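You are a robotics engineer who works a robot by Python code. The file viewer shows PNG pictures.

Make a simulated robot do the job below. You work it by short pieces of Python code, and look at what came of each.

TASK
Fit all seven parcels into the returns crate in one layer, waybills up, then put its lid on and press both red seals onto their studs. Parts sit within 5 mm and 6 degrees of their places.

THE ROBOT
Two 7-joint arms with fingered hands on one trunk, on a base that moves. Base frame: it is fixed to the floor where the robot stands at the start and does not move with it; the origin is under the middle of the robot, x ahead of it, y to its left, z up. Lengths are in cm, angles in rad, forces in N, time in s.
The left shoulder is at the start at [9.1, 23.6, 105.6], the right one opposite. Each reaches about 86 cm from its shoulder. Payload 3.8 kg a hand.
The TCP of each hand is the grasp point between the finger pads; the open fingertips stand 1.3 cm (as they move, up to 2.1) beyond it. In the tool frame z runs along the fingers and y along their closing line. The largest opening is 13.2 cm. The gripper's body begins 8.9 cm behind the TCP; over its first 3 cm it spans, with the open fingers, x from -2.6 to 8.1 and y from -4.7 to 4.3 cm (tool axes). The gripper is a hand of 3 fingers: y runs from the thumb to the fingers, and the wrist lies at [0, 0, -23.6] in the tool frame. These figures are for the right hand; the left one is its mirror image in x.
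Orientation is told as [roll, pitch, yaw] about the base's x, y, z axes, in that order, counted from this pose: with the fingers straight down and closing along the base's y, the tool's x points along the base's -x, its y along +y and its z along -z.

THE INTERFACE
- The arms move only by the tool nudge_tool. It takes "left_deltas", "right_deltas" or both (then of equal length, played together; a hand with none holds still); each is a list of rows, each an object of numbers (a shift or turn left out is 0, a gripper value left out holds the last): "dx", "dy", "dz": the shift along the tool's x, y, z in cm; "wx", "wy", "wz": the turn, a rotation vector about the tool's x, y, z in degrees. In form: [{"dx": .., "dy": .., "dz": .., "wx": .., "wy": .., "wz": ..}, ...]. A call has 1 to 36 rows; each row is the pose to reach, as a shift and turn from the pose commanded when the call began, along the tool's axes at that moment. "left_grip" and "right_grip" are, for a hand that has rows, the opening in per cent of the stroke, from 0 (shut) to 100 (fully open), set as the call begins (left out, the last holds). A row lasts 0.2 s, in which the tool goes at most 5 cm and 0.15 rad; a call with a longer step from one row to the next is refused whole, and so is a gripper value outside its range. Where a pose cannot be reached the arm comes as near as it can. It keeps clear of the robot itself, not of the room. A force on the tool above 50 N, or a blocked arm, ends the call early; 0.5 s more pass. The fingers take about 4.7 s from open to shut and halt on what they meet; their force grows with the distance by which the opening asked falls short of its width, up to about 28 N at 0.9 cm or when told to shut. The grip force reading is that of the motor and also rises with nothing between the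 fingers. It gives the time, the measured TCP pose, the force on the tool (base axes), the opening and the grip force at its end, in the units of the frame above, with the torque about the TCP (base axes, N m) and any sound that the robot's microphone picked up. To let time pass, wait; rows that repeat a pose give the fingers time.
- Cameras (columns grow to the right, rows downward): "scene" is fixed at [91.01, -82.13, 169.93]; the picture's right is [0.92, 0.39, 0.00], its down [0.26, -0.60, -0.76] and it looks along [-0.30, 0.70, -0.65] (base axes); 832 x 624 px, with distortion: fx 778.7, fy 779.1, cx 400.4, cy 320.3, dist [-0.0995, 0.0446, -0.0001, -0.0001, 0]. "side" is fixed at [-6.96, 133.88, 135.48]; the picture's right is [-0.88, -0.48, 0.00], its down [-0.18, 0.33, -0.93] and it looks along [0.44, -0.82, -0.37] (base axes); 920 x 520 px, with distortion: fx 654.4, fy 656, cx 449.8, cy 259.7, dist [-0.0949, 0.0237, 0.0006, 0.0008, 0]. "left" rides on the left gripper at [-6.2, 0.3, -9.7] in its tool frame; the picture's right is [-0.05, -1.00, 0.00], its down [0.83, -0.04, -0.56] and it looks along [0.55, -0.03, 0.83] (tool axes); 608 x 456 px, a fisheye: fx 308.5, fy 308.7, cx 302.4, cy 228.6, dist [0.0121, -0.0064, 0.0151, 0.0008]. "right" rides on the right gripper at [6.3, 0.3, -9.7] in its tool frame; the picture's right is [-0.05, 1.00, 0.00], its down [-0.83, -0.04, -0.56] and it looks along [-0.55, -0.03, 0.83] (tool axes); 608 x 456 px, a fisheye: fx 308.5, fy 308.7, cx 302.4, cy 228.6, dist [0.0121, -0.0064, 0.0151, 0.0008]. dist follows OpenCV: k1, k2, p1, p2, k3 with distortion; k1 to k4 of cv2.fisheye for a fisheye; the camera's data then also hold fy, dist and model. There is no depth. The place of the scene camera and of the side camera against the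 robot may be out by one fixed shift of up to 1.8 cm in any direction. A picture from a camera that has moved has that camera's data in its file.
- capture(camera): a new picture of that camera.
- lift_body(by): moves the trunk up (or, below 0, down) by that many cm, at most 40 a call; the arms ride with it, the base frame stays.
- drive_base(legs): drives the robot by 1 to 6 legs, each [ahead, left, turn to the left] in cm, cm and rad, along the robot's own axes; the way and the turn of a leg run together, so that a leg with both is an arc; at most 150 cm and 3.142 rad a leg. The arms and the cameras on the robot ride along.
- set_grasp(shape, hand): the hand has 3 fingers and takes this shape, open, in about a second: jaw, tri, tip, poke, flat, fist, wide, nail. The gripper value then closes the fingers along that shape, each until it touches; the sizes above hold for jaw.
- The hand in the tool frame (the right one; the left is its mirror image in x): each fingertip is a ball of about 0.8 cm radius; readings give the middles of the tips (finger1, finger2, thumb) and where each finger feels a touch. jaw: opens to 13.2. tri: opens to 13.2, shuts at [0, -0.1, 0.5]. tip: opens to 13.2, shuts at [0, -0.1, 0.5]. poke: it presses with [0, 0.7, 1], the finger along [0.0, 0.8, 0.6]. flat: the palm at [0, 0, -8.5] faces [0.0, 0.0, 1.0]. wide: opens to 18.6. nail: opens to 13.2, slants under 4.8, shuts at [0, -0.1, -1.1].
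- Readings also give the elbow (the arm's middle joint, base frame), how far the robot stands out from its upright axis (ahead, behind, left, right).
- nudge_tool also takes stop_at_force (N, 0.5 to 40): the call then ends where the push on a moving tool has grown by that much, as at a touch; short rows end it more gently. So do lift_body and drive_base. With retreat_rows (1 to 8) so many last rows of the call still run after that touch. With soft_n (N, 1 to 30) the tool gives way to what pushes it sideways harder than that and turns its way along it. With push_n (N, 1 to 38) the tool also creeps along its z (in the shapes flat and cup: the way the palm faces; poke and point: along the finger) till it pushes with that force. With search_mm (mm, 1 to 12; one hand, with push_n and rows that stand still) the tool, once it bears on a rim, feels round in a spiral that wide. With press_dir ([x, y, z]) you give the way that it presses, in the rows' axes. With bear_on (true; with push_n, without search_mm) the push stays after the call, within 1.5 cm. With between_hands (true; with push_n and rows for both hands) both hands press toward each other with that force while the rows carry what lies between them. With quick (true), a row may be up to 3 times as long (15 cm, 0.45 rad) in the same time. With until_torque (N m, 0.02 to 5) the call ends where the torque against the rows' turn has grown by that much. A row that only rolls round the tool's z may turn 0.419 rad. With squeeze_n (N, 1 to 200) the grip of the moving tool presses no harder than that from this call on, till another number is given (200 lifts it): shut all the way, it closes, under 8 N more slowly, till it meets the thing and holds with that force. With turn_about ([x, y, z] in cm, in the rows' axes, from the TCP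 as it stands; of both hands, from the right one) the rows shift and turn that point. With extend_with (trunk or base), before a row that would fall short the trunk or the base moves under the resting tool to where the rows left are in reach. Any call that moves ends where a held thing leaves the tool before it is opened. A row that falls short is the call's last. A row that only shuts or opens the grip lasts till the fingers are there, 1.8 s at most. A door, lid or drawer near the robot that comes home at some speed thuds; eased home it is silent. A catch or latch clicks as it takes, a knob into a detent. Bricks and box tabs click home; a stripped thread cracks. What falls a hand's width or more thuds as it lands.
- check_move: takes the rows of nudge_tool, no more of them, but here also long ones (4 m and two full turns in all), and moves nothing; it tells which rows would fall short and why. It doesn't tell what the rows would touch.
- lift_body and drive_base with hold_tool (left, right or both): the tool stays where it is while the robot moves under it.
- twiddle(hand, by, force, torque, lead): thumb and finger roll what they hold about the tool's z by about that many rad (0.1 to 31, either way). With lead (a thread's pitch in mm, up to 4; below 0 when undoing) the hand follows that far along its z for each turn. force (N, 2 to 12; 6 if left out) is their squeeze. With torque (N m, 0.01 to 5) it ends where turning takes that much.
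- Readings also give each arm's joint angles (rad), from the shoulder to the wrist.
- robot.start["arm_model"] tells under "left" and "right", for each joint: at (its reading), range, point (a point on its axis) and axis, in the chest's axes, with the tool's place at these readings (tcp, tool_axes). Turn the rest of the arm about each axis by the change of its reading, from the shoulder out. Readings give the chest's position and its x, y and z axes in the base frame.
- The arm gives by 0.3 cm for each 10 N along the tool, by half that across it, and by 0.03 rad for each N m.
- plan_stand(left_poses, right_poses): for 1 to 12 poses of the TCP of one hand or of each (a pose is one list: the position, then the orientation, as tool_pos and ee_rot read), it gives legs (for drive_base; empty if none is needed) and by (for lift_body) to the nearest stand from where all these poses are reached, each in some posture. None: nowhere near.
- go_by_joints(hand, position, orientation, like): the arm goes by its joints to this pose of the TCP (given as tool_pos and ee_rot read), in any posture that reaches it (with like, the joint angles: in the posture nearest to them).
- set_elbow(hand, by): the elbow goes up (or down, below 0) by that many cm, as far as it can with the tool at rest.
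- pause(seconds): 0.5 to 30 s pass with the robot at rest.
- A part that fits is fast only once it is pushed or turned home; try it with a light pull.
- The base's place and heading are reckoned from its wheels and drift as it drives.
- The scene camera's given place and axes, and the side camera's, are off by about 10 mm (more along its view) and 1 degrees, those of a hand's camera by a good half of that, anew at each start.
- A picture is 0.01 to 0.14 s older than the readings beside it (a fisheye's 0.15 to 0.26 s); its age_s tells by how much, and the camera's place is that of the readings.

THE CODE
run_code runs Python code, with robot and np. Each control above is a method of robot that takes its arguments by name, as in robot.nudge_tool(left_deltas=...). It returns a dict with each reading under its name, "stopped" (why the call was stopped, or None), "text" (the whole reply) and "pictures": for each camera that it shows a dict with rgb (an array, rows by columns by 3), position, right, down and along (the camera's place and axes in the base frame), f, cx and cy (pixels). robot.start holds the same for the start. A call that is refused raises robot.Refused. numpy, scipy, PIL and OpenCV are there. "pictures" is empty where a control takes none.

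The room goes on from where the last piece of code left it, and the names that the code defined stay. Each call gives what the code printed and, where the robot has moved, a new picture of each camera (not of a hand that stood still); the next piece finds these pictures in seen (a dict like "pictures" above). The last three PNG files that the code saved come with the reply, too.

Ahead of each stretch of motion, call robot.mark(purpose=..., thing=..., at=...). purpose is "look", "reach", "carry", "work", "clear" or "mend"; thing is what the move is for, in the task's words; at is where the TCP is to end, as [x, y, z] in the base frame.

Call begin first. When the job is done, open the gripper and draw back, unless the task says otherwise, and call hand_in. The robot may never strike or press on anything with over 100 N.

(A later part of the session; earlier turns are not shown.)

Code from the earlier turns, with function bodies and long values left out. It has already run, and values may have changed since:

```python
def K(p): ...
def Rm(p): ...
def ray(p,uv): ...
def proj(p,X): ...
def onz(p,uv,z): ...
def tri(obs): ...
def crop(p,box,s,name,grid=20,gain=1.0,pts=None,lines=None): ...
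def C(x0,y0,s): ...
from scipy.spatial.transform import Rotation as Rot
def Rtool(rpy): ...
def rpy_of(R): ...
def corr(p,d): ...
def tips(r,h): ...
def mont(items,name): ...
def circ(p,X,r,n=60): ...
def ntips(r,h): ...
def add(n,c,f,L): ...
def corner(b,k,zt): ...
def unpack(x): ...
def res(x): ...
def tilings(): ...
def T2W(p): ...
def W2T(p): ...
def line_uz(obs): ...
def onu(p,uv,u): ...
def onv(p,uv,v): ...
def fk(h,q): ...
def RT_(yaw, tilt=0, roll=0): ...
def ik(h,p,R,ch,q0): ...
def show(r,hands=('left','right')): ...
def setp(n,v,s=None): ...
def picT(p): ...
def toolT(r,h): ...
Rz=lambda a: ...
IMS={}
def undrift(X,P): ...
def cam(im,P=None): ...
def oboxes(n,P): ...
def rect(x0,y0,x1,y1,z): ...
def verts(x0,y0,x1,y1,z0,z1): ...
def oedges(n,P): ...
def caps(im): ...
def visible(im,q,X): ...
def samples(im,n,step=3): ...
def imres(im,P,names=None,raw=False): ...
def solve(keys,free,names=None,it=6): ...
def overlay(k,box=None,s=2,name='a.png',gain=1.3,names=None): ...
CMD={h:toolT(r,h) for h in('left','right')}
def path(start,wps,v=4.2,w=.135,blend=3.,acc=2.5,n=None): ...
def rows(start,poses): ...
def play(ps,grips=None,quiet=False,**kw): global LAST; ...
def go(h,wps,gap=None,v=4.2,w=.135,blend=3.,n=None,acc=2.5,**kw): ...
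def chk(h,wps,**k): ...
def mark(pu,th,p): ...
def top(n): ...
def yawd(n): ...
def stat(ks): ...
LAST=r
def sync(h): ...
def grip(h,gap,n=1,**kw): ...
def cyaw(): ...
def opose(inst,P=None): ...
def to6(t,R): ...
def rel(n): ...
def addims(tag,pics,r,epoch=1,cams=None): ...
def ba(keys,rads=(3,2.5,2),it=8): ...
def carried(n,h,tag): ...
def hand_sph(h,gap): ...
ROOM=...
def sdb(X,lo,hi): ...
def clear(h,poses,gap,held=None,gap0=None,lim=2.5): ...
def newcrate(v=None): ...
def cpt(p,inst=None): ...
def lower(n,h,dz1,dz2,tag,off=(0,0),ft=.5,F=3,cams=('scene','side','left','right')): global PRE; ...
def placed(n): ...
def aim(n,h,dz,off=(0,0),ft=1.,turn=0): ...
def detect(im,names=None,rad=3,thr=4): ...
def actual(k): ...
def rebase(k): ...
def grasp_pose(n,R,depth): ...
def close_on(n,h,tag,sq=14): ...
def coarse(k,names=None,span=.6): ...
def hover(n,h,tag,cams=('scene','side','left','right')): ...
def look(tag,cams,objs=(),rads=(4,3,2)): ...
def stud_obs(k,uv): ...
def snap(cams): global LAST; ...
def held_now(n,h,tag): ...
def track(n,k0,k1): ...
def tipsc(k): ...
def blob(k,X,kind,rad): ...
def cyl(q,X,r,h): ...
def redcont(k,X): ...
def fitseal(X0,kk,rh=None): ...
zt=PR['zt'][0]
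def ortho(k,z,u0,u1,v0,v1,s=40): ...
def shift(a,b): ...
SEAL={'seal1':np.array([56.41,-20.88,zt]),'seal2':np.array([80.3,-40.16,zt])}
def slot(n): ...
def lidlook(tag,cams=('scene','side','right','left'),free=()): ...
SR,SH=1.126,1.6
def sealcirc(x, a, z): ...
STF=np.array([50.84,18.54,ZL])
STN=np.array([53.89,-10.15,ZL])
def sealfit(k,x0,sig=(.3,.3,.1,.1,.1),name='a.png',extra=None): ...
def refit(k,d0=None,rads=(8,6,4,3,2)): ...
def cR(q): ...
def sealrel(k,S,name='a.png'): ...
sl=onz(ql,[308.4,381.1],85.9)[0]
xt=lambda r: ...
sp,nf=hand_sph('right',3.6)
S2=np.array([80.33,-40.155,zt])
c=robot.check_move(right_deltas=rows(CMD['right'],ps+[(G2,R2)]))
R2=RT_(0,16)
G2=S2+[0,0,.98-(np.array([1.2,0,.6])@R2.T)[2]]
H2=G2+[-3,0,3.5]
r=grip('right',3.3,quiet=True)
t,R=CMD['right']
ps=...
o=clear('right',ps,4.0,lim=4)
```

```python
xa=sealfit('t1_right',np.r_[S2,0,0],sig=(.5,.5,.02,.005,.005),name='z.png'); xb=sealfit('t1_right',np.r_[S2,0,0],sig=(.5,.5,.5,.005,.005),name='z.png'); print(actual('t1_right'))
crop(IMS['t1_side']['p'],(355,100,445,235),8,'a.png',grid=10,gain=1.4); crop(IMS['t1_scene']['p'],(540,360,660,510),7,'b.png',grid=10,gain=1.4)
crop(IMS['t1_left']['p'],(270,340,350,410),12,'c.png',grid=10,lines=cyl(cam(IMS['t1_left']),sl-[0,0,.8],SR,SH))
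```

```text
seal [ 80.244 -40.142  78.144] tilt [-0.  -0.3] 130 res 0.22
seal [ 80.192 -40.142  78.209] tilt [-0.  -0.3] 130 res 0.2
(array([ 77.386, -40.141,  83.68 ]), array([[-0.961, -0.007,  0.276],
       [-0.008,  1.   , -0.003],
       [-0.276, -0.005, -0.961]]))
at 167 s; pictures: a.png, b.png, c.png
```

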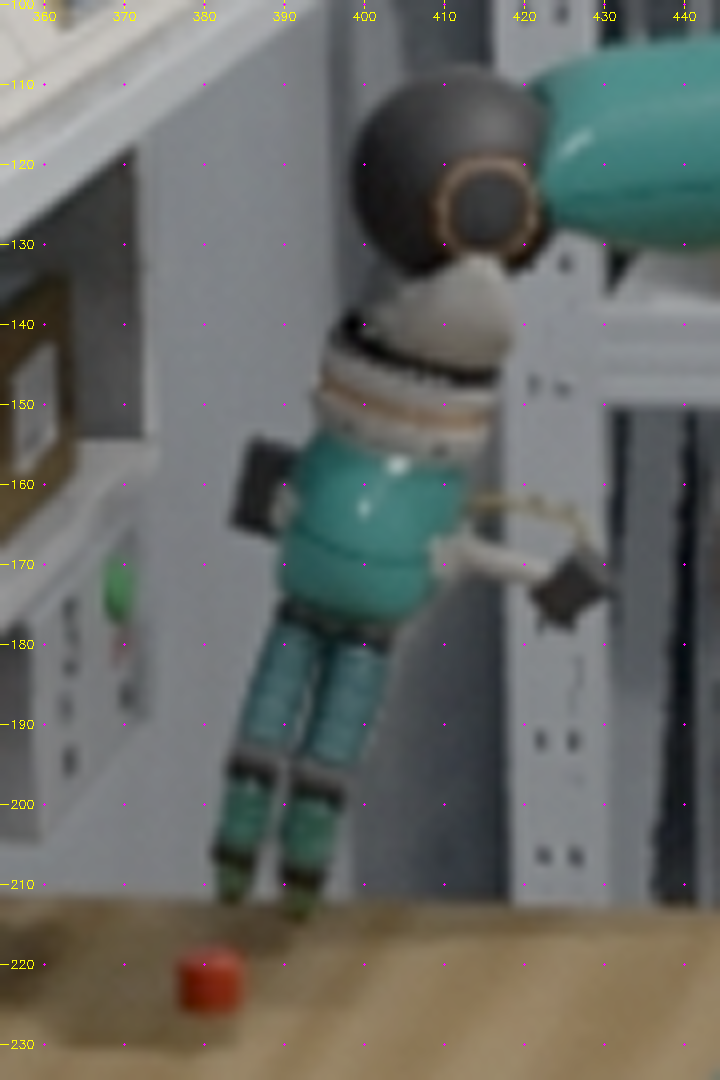

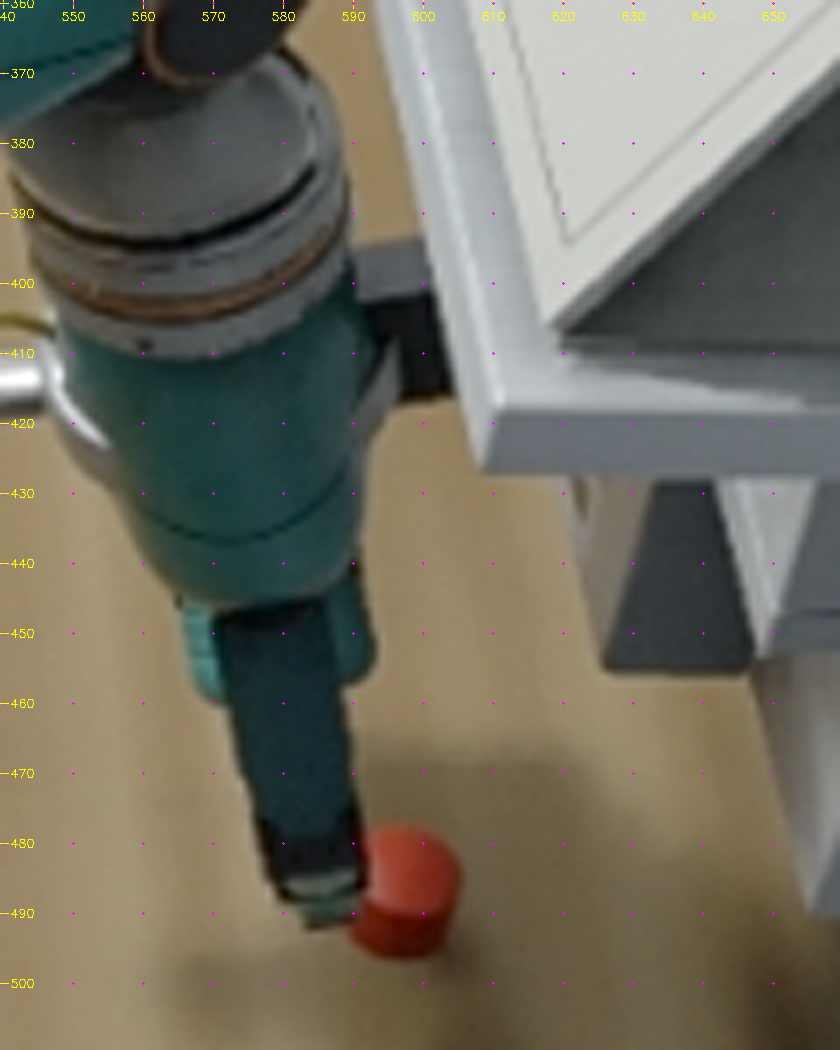

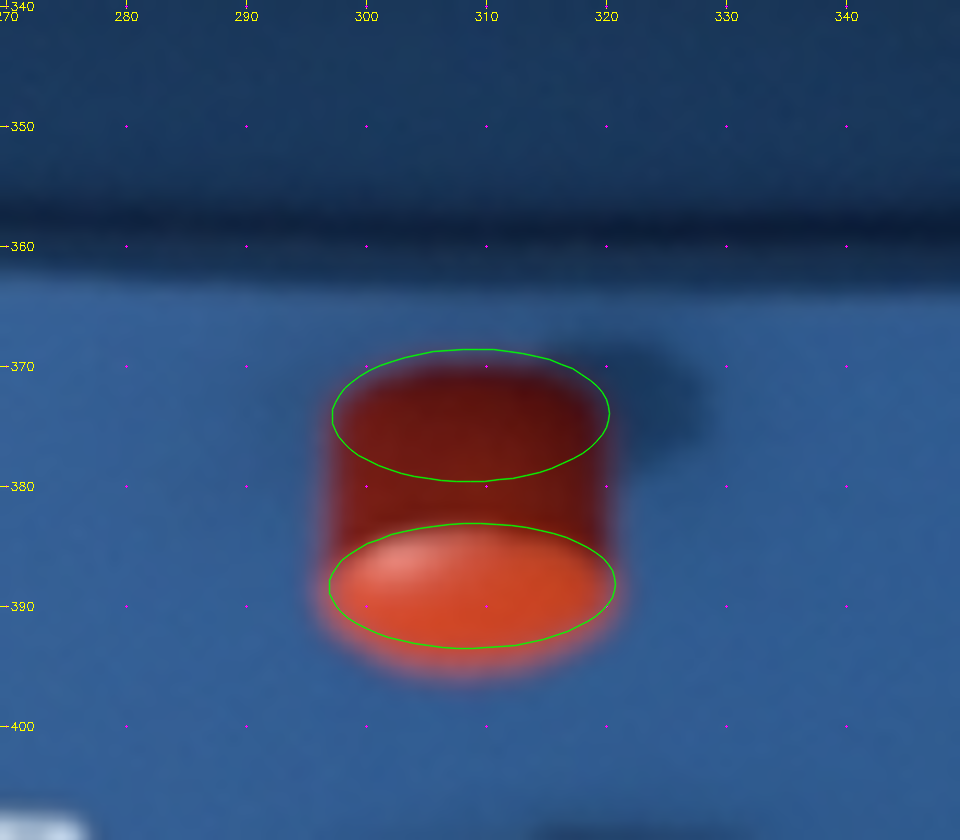

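```python
qs=cam(IMS['t1_side']); t,R=actual('t1_right')
def onv(q,uv,v): d=ray(q,uv)[0]; return q['position']+d*(v-q['position'][1])/d[1]
BL=[]
for uv in((383.3,165),(386,154.3)):
    X=onv(qs,np.array(uv),-39.3); BL.append((X-t)@R); print(X,BL[-1])
print('button',onv(qs,np.array([371.2,172.5]),-37.5),'board',onv(qs,np.array([374.3,156]),-47.3),'wrist',onv(qs,np.array([411,107.5]),-40.1))
S2=np.array([80.24,-40.14,78.14])
for tl in(16,18,20,22):
    R2=RT_(0,tl); G=S2+[0,0,.98-(np.array([1.2,0,.6])@R2.T)[2]]; G[:2]-=(R2@[0,0.05,.55])[:2]; print(tl,G,np.array(BL)@R2.T+G)
```

```text
[ 78.747 -39.3    95.074] [ -4.463   0.777 -10.576]
[ 77.902 -39.3    97.959] [ -4.449   0.769 -13.583]
button [ 81.686 -37.5    93.437] board [ 82.972 -47.3    95.622] wrist [ 71.054 -40.1   110.092]
16 [ 80.088 -40.19   80.028] [[ 81.463 -39.413  91.424]
 [ 80.621 -39.421  94.31 ]]
18 [ 80.07  -40.19   80.061] [[ 81.046 -39.413  91.499]
 [ 80.104 -39.421  94.354]]
20 [ 80.052 -40.19   80.094] [[ 80.628 -39.413  91.559]
 [ 79.587 -39.421  94.379]]
22 [ 80.034 -40.19   80.126] [[ 80.21  -39.413  91.604]
 [ 79.07  -39.421  94.386]]
at 167 s; pictures: none, as the robot has not moved
```

```python
SEAL['seal2']=S2
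R2=RT_(0,18); G2=S2+[0,0,.95-(np.array([1.2,0,.6])@R2.T)[2]]; G2[:2]-=(R2@[0,0.05,.55])[:2]
rebase('t1_right')
ps=path(CMD['right'],[(G2+[-.8,0,1.3],R2),(G2,R2)],v=1.6,blend=1)
o=clear('right',ps,3.4)
r=play({'right':ps},{'right':3.4},stop_at_force=3)
def snapt(tag,cams): pics,_=snap(cams); addims(tag,pics,LAST)
snapt('t2',['scene','side','right'])
xa=sealfit('t2_right',np.r_[S2,0,0],sig=(.5,.5,.1,.005,.005),name='b.png'); t,R=actual('t2_right'); print(t)
print('tips rel seal',(t+np.array(LAST['right_fingertips'])@R.T-xa[:3]).round(2))
crop(IMS['t2_side']['p'],(355,110,435,235),8,'a.png',grid=10,gain=1.4)
```

```text
5 rows; clearances {('fing', 'cubby'): (1.25, 5), ('fing', 'seal2'): (0.57, 5), ('hand', 'cubby'): (0.93, 5), ('fing', 'table'): (0.3, 5)}
t 169.7 stopped: None
right T [ 80.05 -40.32  79.98] rpy [  0.34 -17.88  -0.23] F [-0.1  0.1  0.2] tq [0.0, 0.0, -0.02] gap 3.44 gf 0.1
   tips [[1.22, 2.48, 0.46], [-1.18, 2.51, 0.49], [-0.01, -2.66, 0.31]] q [1.754, 1.248, -1.278, 1.215, 1.52, -1.166, -1.159] elbow [ 44. -48. 106.]
   extra {"right joints allow a turn about the tool's z of": [4.189, -1.745]}
   err [-0.02 -0.13 -0.05] [ 0.33  0.12 -0.12]
seal [ 80.088 -40.12   78.158] tilt [-0.1 -0.5] 130 res 0.23
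[ 80.046 -40.32   79.99 ]
tips rel seal [[-1.06  2.29  1.03]
 [ 1.24  2.31  1.74]
 [ 0.06 -2.86  1.53]]
at 170 s; pictures: scene, right, side, b.png, a.png
```

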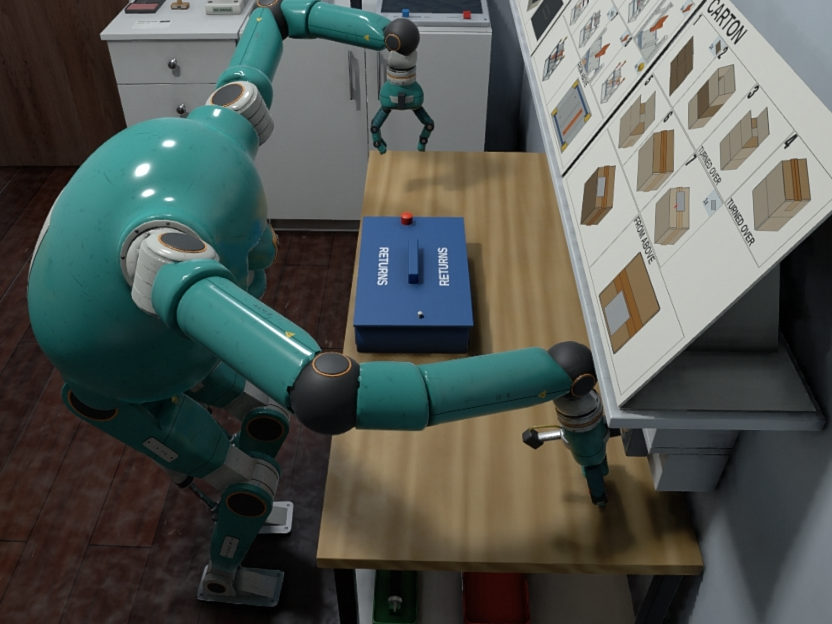

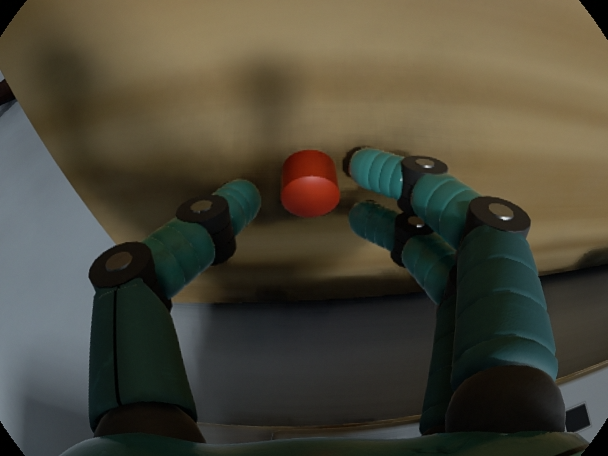

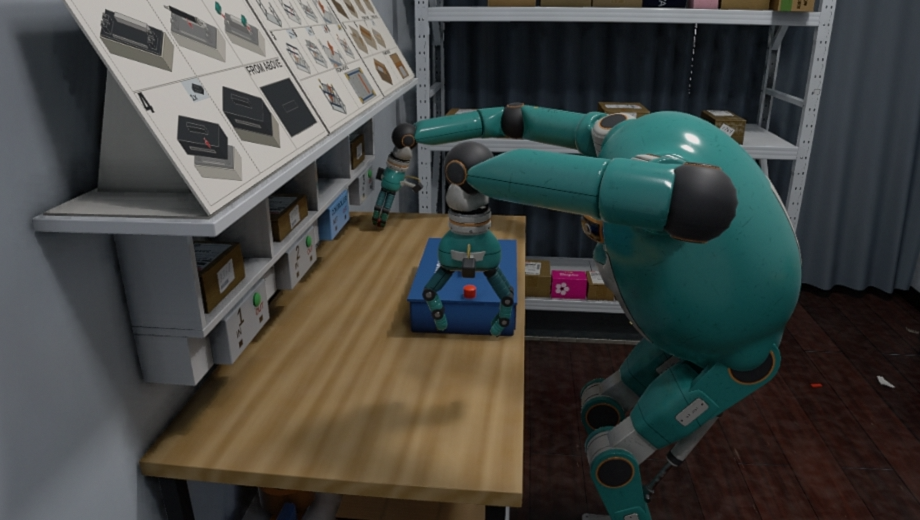

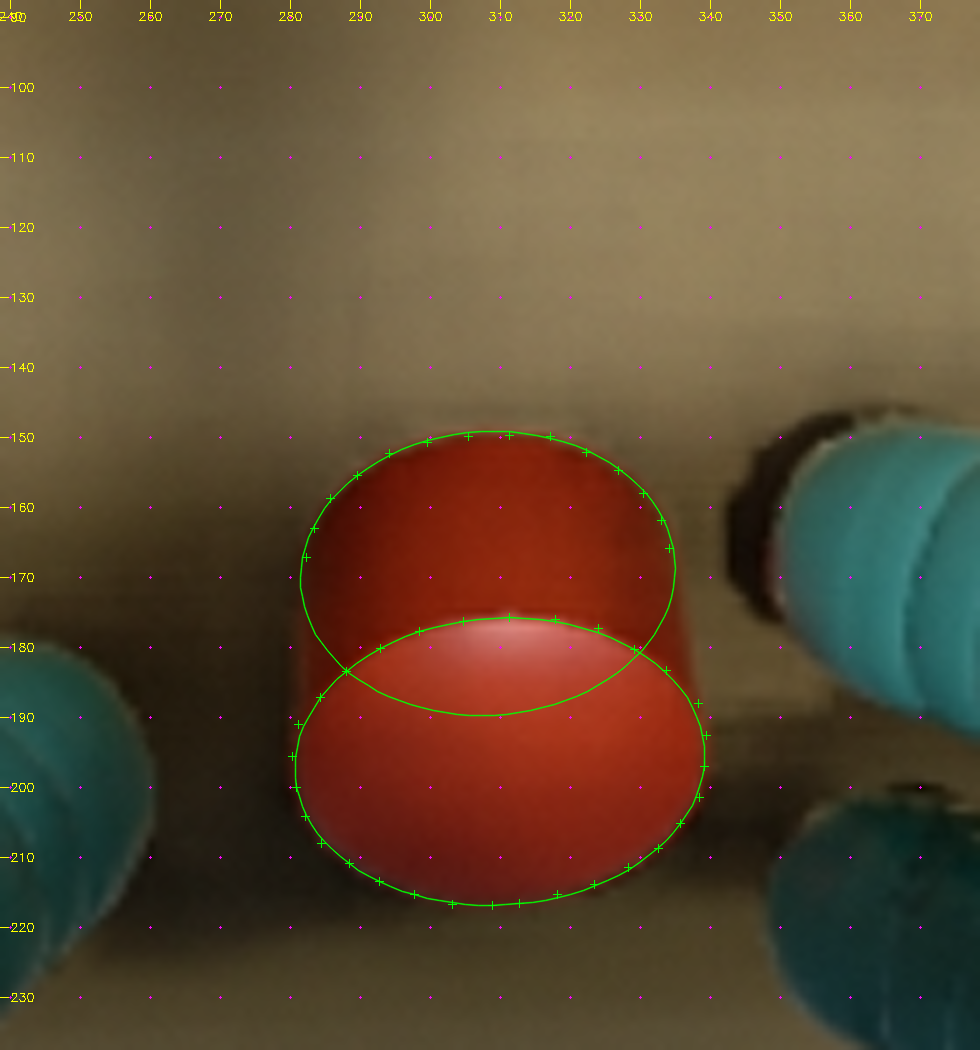

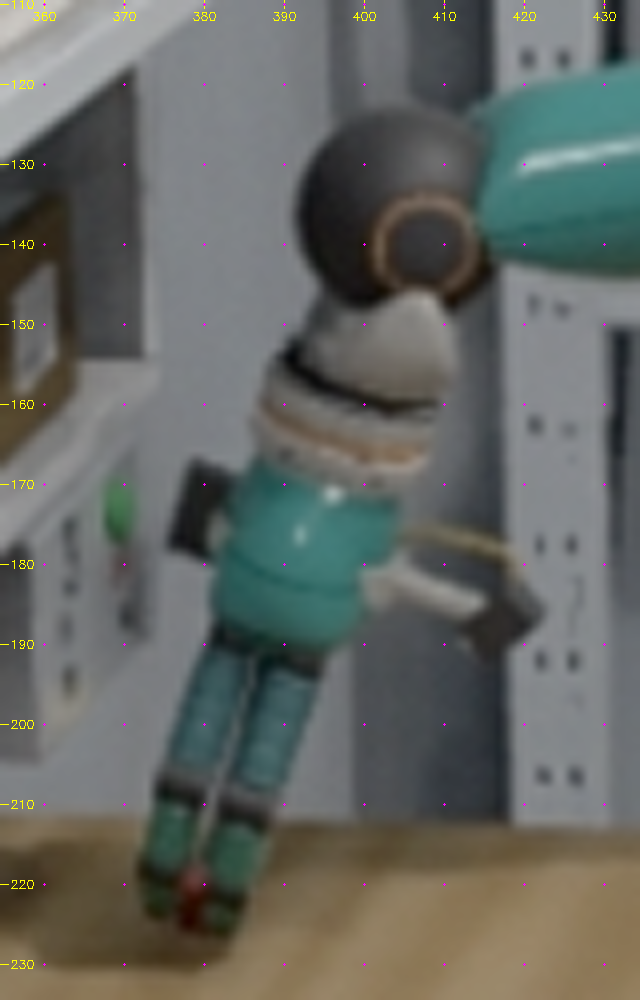

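```python
t,R=CMD['right']
r=play({'right':[(t+[-.05,.05,0],R)]*5},{'right':0},squeeze_n=12)
snapt('t3',['scene','side','right']); show(LAST,['right'])
xb=sealfit('t3_right',np.r_[xa[:3],0,0],sig=(.5,.5,.1,.2,.2),name='b.png'); t,R=actual('t3_right'); print(t)
print('tips rel seal',(t+np.array(LAST['right_fingertips'])@R.T-xb[:3]).round(2))
```

```text
t 172.7 stopped: None
right T [ 80.08 -40.19  80.17] rpy [  0.46 -17.99  -0.17] F [1.2 0.2 1.6] tq [0.02, 0.0, 0.0] gap 1.49 gf 9.7
   tips [[1.19, 1.75, 0.51], [-1.19, 1.33, 0.46], [0.02, -1.49, 0.36]] q [1.754, 1.248, -1.278, 1.215, 1.52, -1.166, -1.159] elbow [ 44. -48. 106.]
   extra {'left_mean force': [0.22, -0.01, -0.42], 'right_mean force': [0.55, -0.09, 1.44], 'right_touch': [[0.81, 1.22, 0.62], [-0.73, 1.11, 0.87], [0.16, -0.8, 0.34]], "right joints allow a turn about the tool's z of": [4.189, -1.745]}
   err [ 0.06 -0.05  0.14] [ 0.44  0.01 -0.03]
t 173.2 stopped: None
right T [ 80.08 -40.19  80.15] rpy [  0.46 -17.99  -0.17] F [ 0.9 -0.1  1.8] tq [-0.01, 0.01, 0.0] gap 1.55 gf 11.8
   tips [[1.19, 1.75, 0.51], [-1.19, 1.33, 0.46], [-0.02, -1.41, 0.28]] q [1.754, 1.248, -1.278, 1.215, 1.52, -1.166, -1.159] elbow [ 44. -48. 106.]
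   extra {'left_mean force': [-0.16, 0.19, 0.12], 'right_mean force': [0.51, 0.23, 1.82], 'right_touch': [[0.79, 1.15, 0.63], [-0.7, 1.12, 0.84], [0.12, -0.73, 0.37]], '_paused': True}
seal [ 80.15  -40.058  78.296] tilt [-4.9  1.1] 81 res 0.21
[ 80.075 -40.192  80.15 ]
tips rel seal [[-1.05  1.62  1.01]
 [ 1.2   1.2   1.79]
 [ 0.03 -1.54  1.58]]
at 173 s; pictures: scene, right, side, b.png
```

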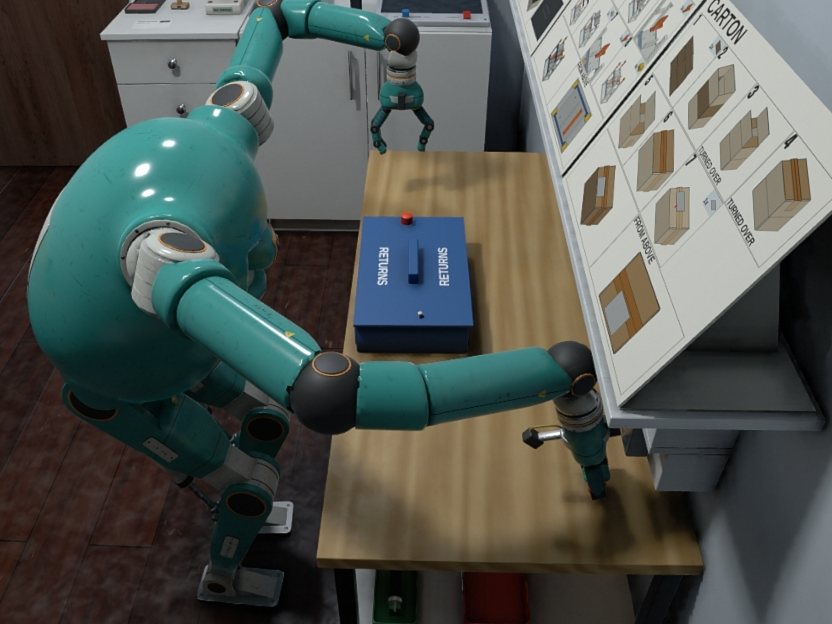

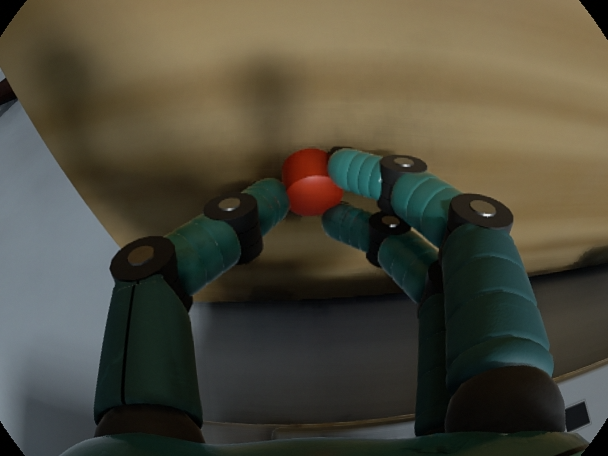

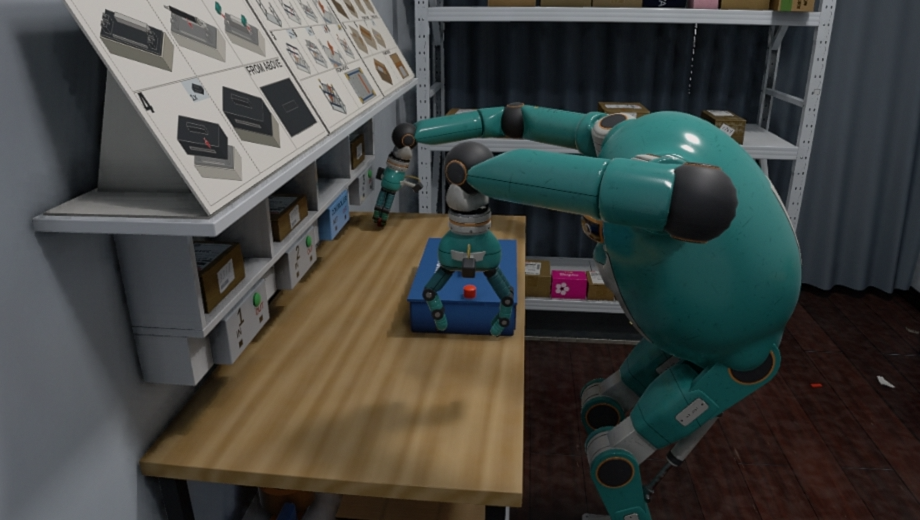

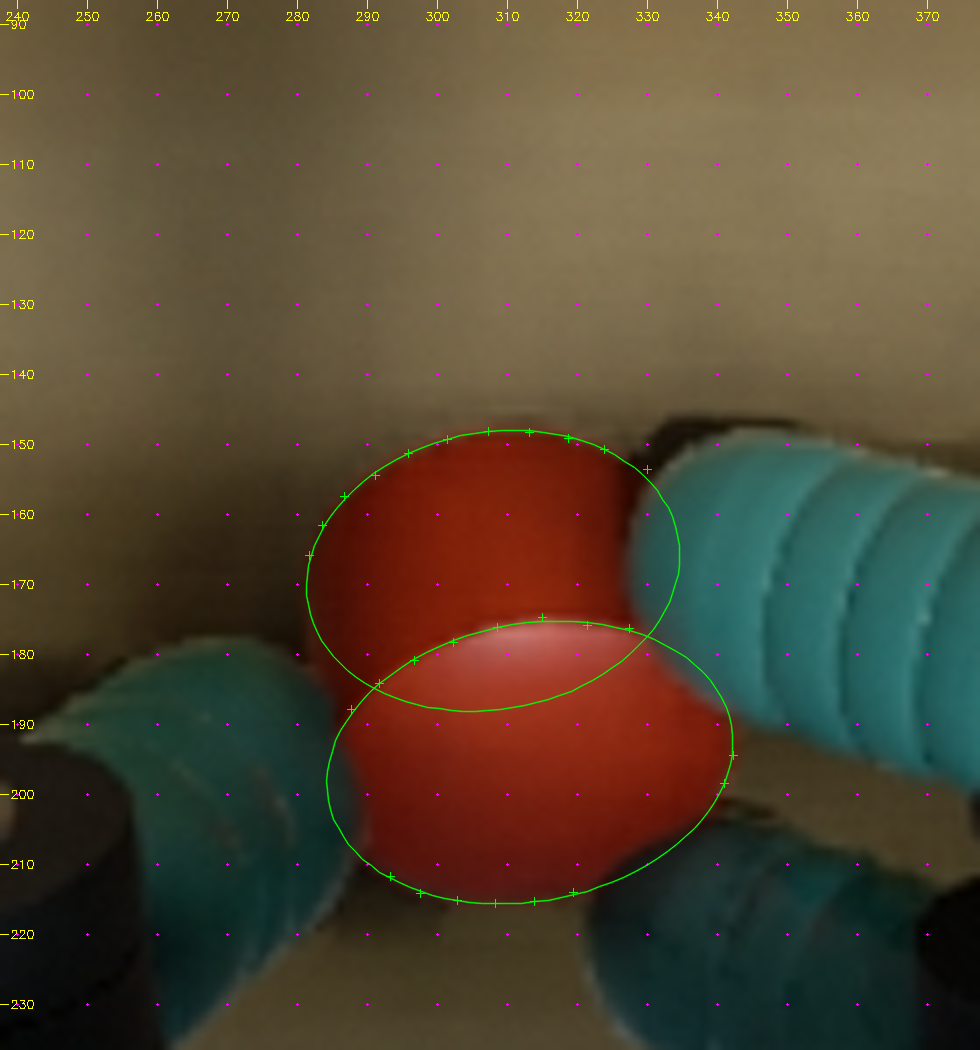

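```python
q=cam(IMS['t3_right']); SINC=(xb[:3]-q['position'])@cR(q); SEAL.pop('seal2',None)
t,R=CMD['right']
mark('carry','second red seal',STN+[0,0,1.85])
ps=path(CMD['right'],[(t+[-.6,0,.9],R),(t+[-4,2,1.6],R)],v=1.8,blend=.7)
r=play({'right':ps})
snapt('t4',['right']); show(LAST,['right'])
q=cam(IMS['t4_right']); x0=q['position']+cR(q)@SINC; print(x0)
xc=sealfit('t4_right',np.r_[x0,xb[3:]],sig=(.5,.5,.1,.2,.2),name='b.png'); t,R=actual('t4_right'); print(t)
print('tips rel seal',(t+np.array(LAST['right_fingertips'])@R.T-xc[:3]).round(2))
```

```text
t 174.5 stopped: None
right T [ 76.04 -38.32  81.58] rpy [  0.34 -18.11  -0.23] F [-0.  -0.1  0.9] tq [0.0, -0.04, 0.02] gap 1.41 gf 8.4
   tips [[1.19, 1.75, 0.51], [-1.22, 1.3, 0.46], [-0.06, -1.44, 0.33]] q [1.747, 1.363, -1.264, 1.484, 1.48, -1.189, -0.99] elbow [ 42. -51. 107.]
   extra {'right_touch': [[0.81, 1.22, 0.67], [-0.67, 1.04, 0.74], [0.13, -0.82, 0.41]], "right joints allow a turn about the tool's z of": [4.014, -1.92]}
   err [ 0.02 -0.18 -0.05] [ 0.33 -0.11 -0.12]
t 175.0 stopped: None
right T [ 76.05 -38.32  81.57] rpy [  0.23 -17.93  -0.23] F [ 0.6  0.3 -0.8] tq [0.01, -0.03, -0.01] gap 1.41 gf 8.8
   tips [[1.19, 1.75, 0.51], [-1.22, 1.3, 0.46], [-0.06, -1.44, 0.33]] q [1.747, 1.361, -1.264, 1.48, 1.484, -1.19, -0.993] elbow [ 42. -51. 107.]
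   extra {'left_mean force': [0.43, -0.31, 0.06], 'right_mean force': [0.04, -0.09, -0.08], 'right_touch': [[0.79, 1.23, 0.6], [-0.7, 1.03, 0.78], [0.1, -0.79, 0.39]], '_paused': True}
[ 76.047 -38.071  79.702]
seal [ 75.983 -38.071  79.602] tilt [-6.3  5.2] 88 res 0.24
[ 76.05  -38.323  81.57 ]
tips rel seal [[-0.9   1.5   1.12]
 [ 1.37  1.04  1.91]
 [ 0.22 -1.69  1.67]]
at 175 s; pictures: scene, right, side, b.png
```

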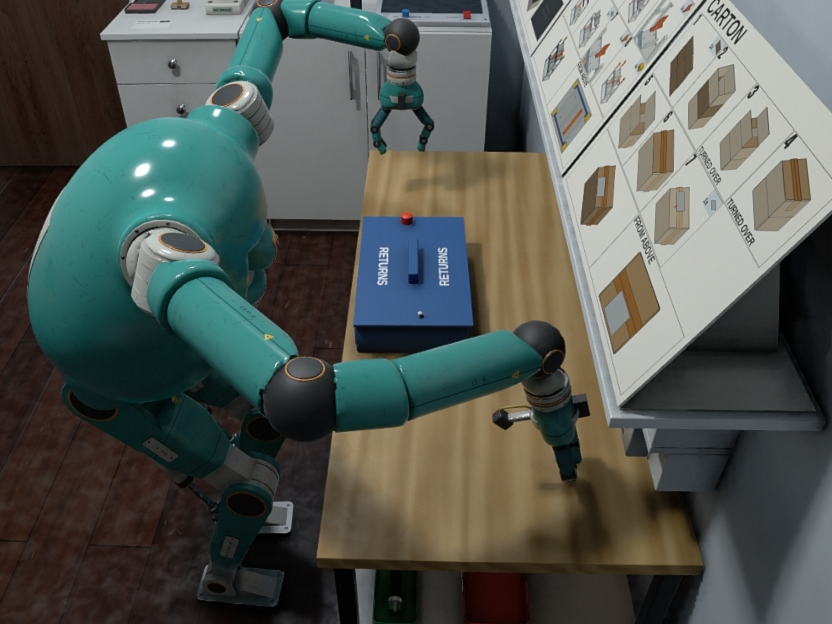

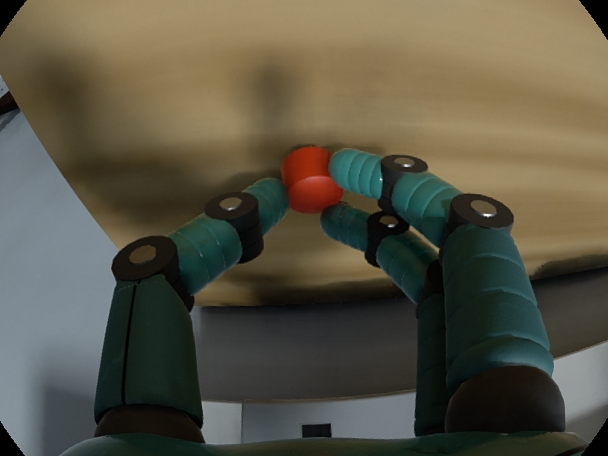

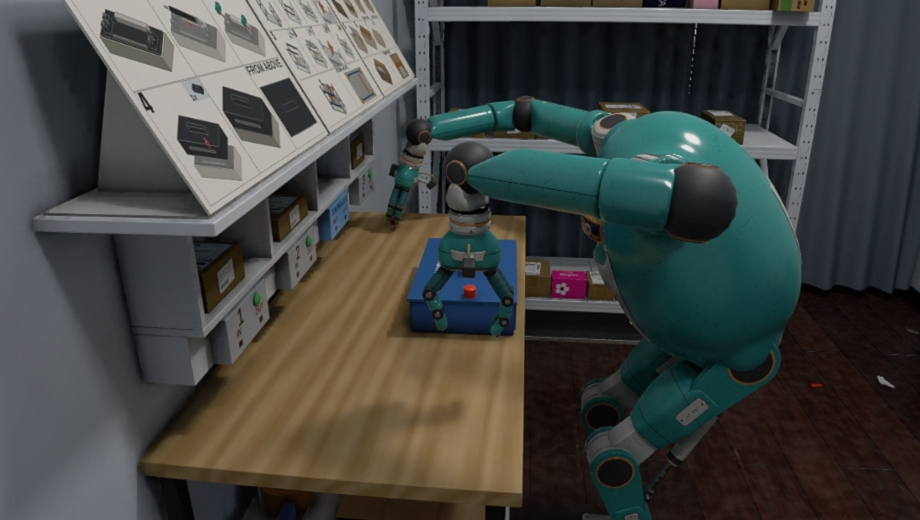

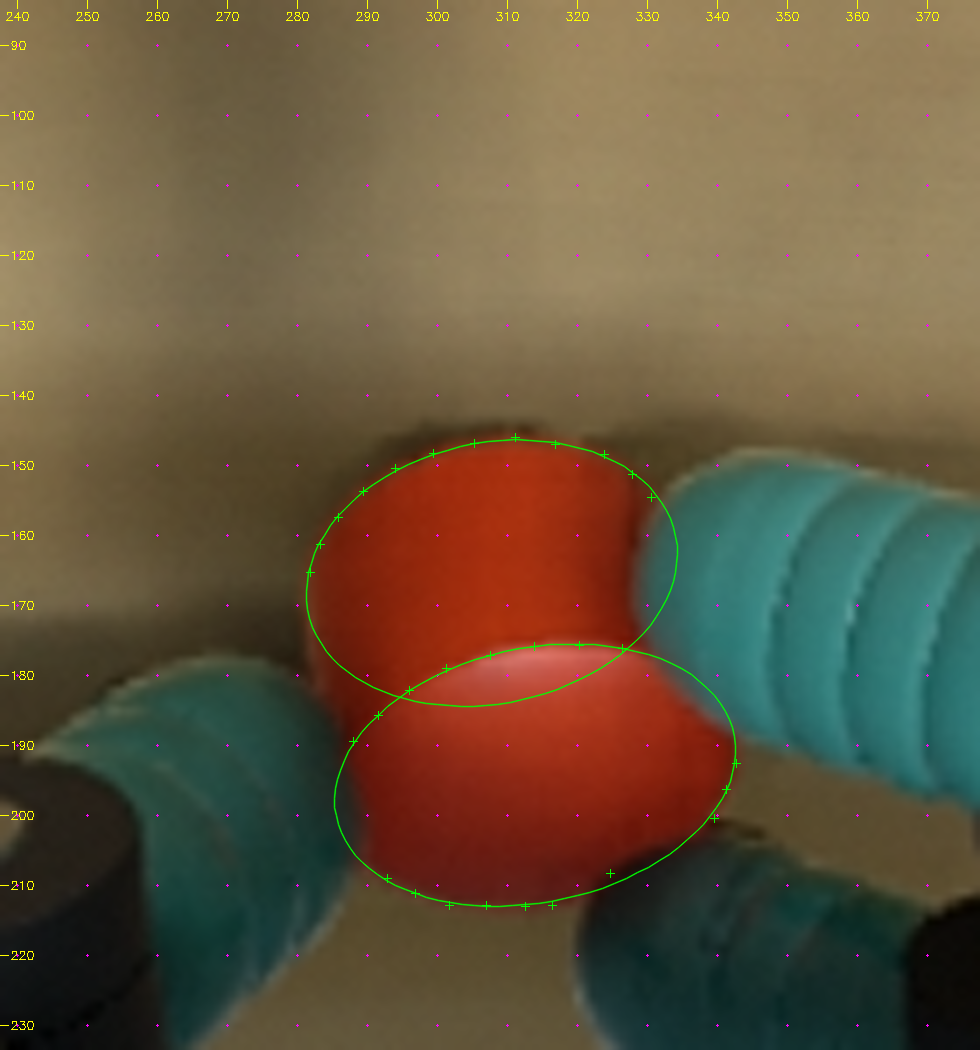

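```python
LAST=robot.pause(seconds=1.0); LAST['_paused']=True
snapt('t5',['right']); show(LAST,['right'])
q=cam(IMS['t4_right']); SINC=(xc[:3]-q['position'])@cR(q)
q=cam(IMS['t5_right']); x0=q['position']+cR(q)@SINC; print(x0)
xd=sealfit('t5_right',np.r_[x0,xc[3:]],sig=(.5,.5,.1,.2,.2),name='b.png')
```

```text
t 176.0 stopped: None
right T [ 76.06 -38.32  81.57] rpy [  0.23 -17.93  -0.23] F [0.  0.  0.4] tq [0.04, -0.02, -0.01] gap 1.41 gf 8.9
   tips [[1.19, 1.75, 0.51], [-1.22, 1.3, 0.46], [-0.06, -1.44, 0.33]] q [1.747, 1.361, -1.264, 1.48, 1.484, -1.19, -0.993] elbow [ 42. -51. 107.]
   extra {'left_mean force': [0.15, -0.19, -0.14], 'right_mean force': [0.35, -0.01, 0.24], 'right_touch': [[0.8, 1.15, 0.61], [-0.73, 1.01, 0.77], [0.06, -0.76, 0.36]], '_paused': True}
[ 75.999 -38.062  79.604]
seal [ 75.999 -38.066  79.601] tilt [-6.4  5.2] 89 res 0.25
at 176 s; pictures: scene, side, b.png
```

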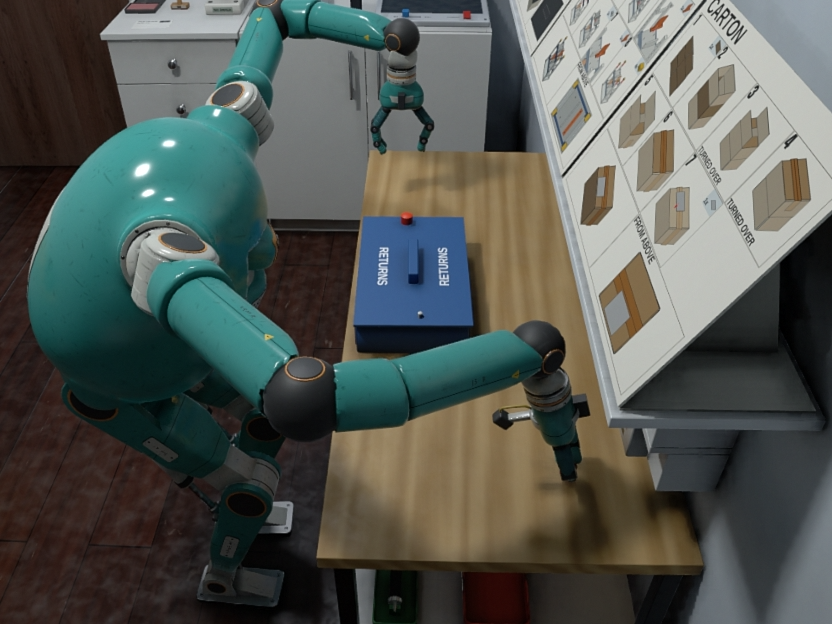

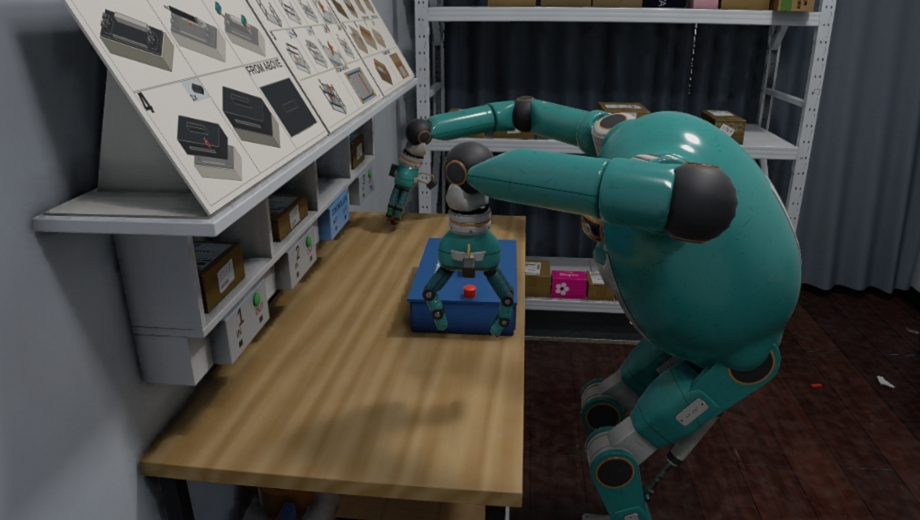

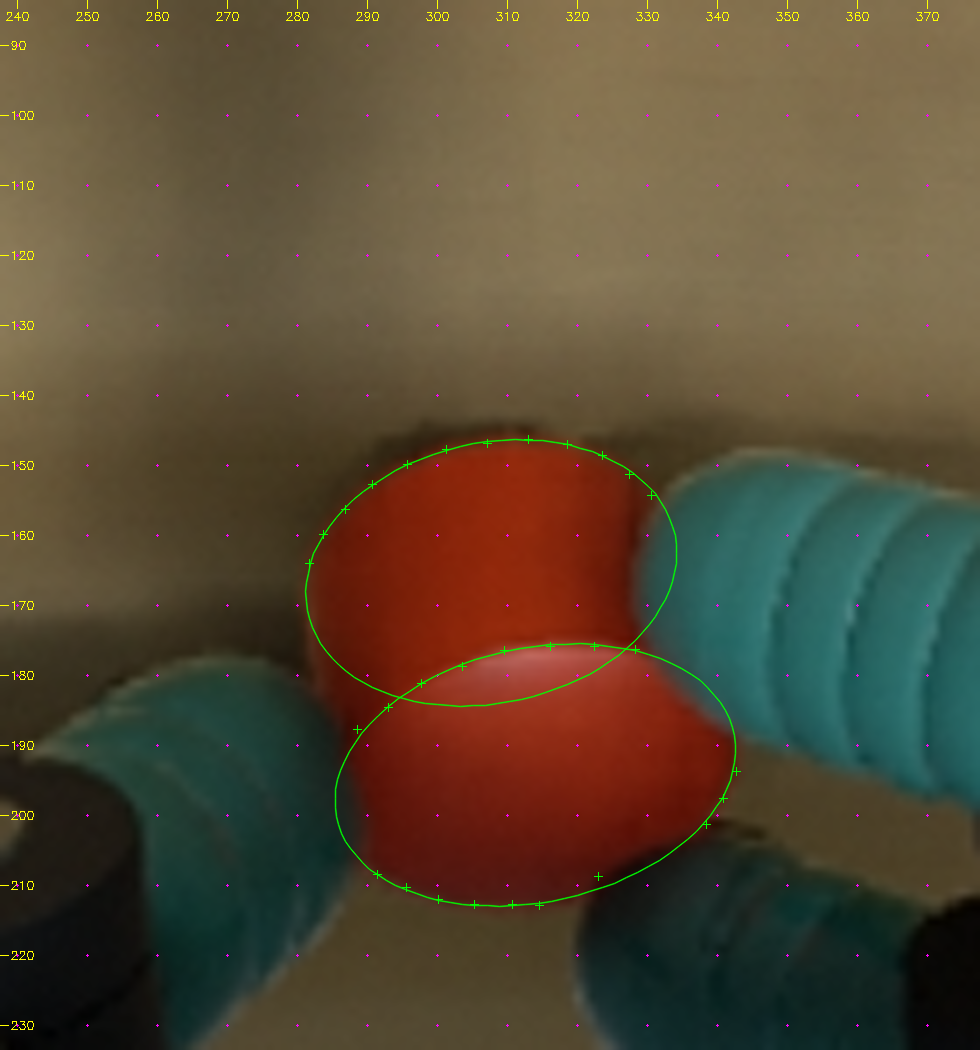

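```python
rebase('t5_right'); t,R=CMD['right']; SIN2=(xd[:3]-t)@R
Rn=Rot.from_rotvec([-xd[3],-xd[4],0]).as_matrix()@R
hov=STN+[0,0,1.05+1.8]-Rn@SIN2; print(hov,SIN2)
print('tips over seal base',((np.array(LAST['right_fingertips'])-SIN2)@Rn.T).round(2))
ps=path(CMD['right'],[(np.array([58.5,-16.5,90.3]),Rn),(hov,Rn)],v=3.5,blend=3,acc=3)
o=clear('right',ps,1.4,lim=4)
c=robot.check_move(right_deltas=rows(CMD['right'],ps+[(STN-Rn@SIN2,Rn)])); print(c['text'][:300])
if c['text'].startswith('every row') and min(v[0] for v in o.values())>1.5:
    r=play({'right':ps})
    ks=look('t6',['scene','side','right','left'])
    x6=sealrel('t6_right',STN+[0,0,.8]); overlay('t6_right',None,2,'b.png')
```

```text
[ 53.776 -10.62   89.876] [0.669 0.244 1.854]
tips over seal base [[-1.01  1.37  1.2 ]
 [ 1.18  0.82  2.13]
 [ 0.07 -1.87  1.48]]
13 rows; clearances {('fing', 'table'): (1.92, 0.25), ('fing', 'lid'): (3.24, 13), ('fing', 'stud'): (2.18, 12.25), ('fing', 'crate'): (3.72, 13)}
every row is in reach
right fingertips at the last pose, as now bent (base frame): [[52.4, 11.4, 86.2], [54.6, 11.7, 87.1], [54.5, 8.8, 86.4]]
t 179.2 stopped: None
right T [ 53.56 -10.32  89.85] rpy [  6.93 -23.38  -2.29] F [-1.   0.3 -0.4] tq [0.01, 0.01, 0.0] gap 1.33 gf 8.4
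   tips [[1.19, 1.75, 0.51], [-1.14, 1.31, 0.64], [-0.06, -1.44, 0.33]] q [2.059, 1.086, -1.218, 2.403, 1.361, -1.536, 0.255] elbow [ 48. -43. 112.]
   extra {'right_touch': [[0.8, 1.17, 0.58], [-0.68, 0.99, 0.89], [0.09, -0.85, 0.55]], "right joints allow a turn about the tool's z of": [2.793, -3.316]}
   err [-0.21  0.3  -0.03] [-0.29 -0.34  0.27]
t6_right [ 0.057  0.058  0.174  0.002  0.    -0.001]
t6_left [ 0.023  0.022  0.017 -0.002 -0.     0.002]
t6_scene {'crate': (26, 0.27), 'lid': (92, 0.27)}
t6_side {'crate': (73, 0.63), 'lid': (106, 0.18)}
t6_right {'lid': (79, 0.2)}
t6_left {'crate': (91, 1.3), 'lid': (96, 0.17)}
seal [53.741 -9.996 88.055] tilt [-1.8  2. ] 100 res 0.33
rigid [53.775 -9.965 88.091] seal-stud [-0.149  0.154  2.155]
at 180 s; pictures: scene, right, side, a.png, b.png
```

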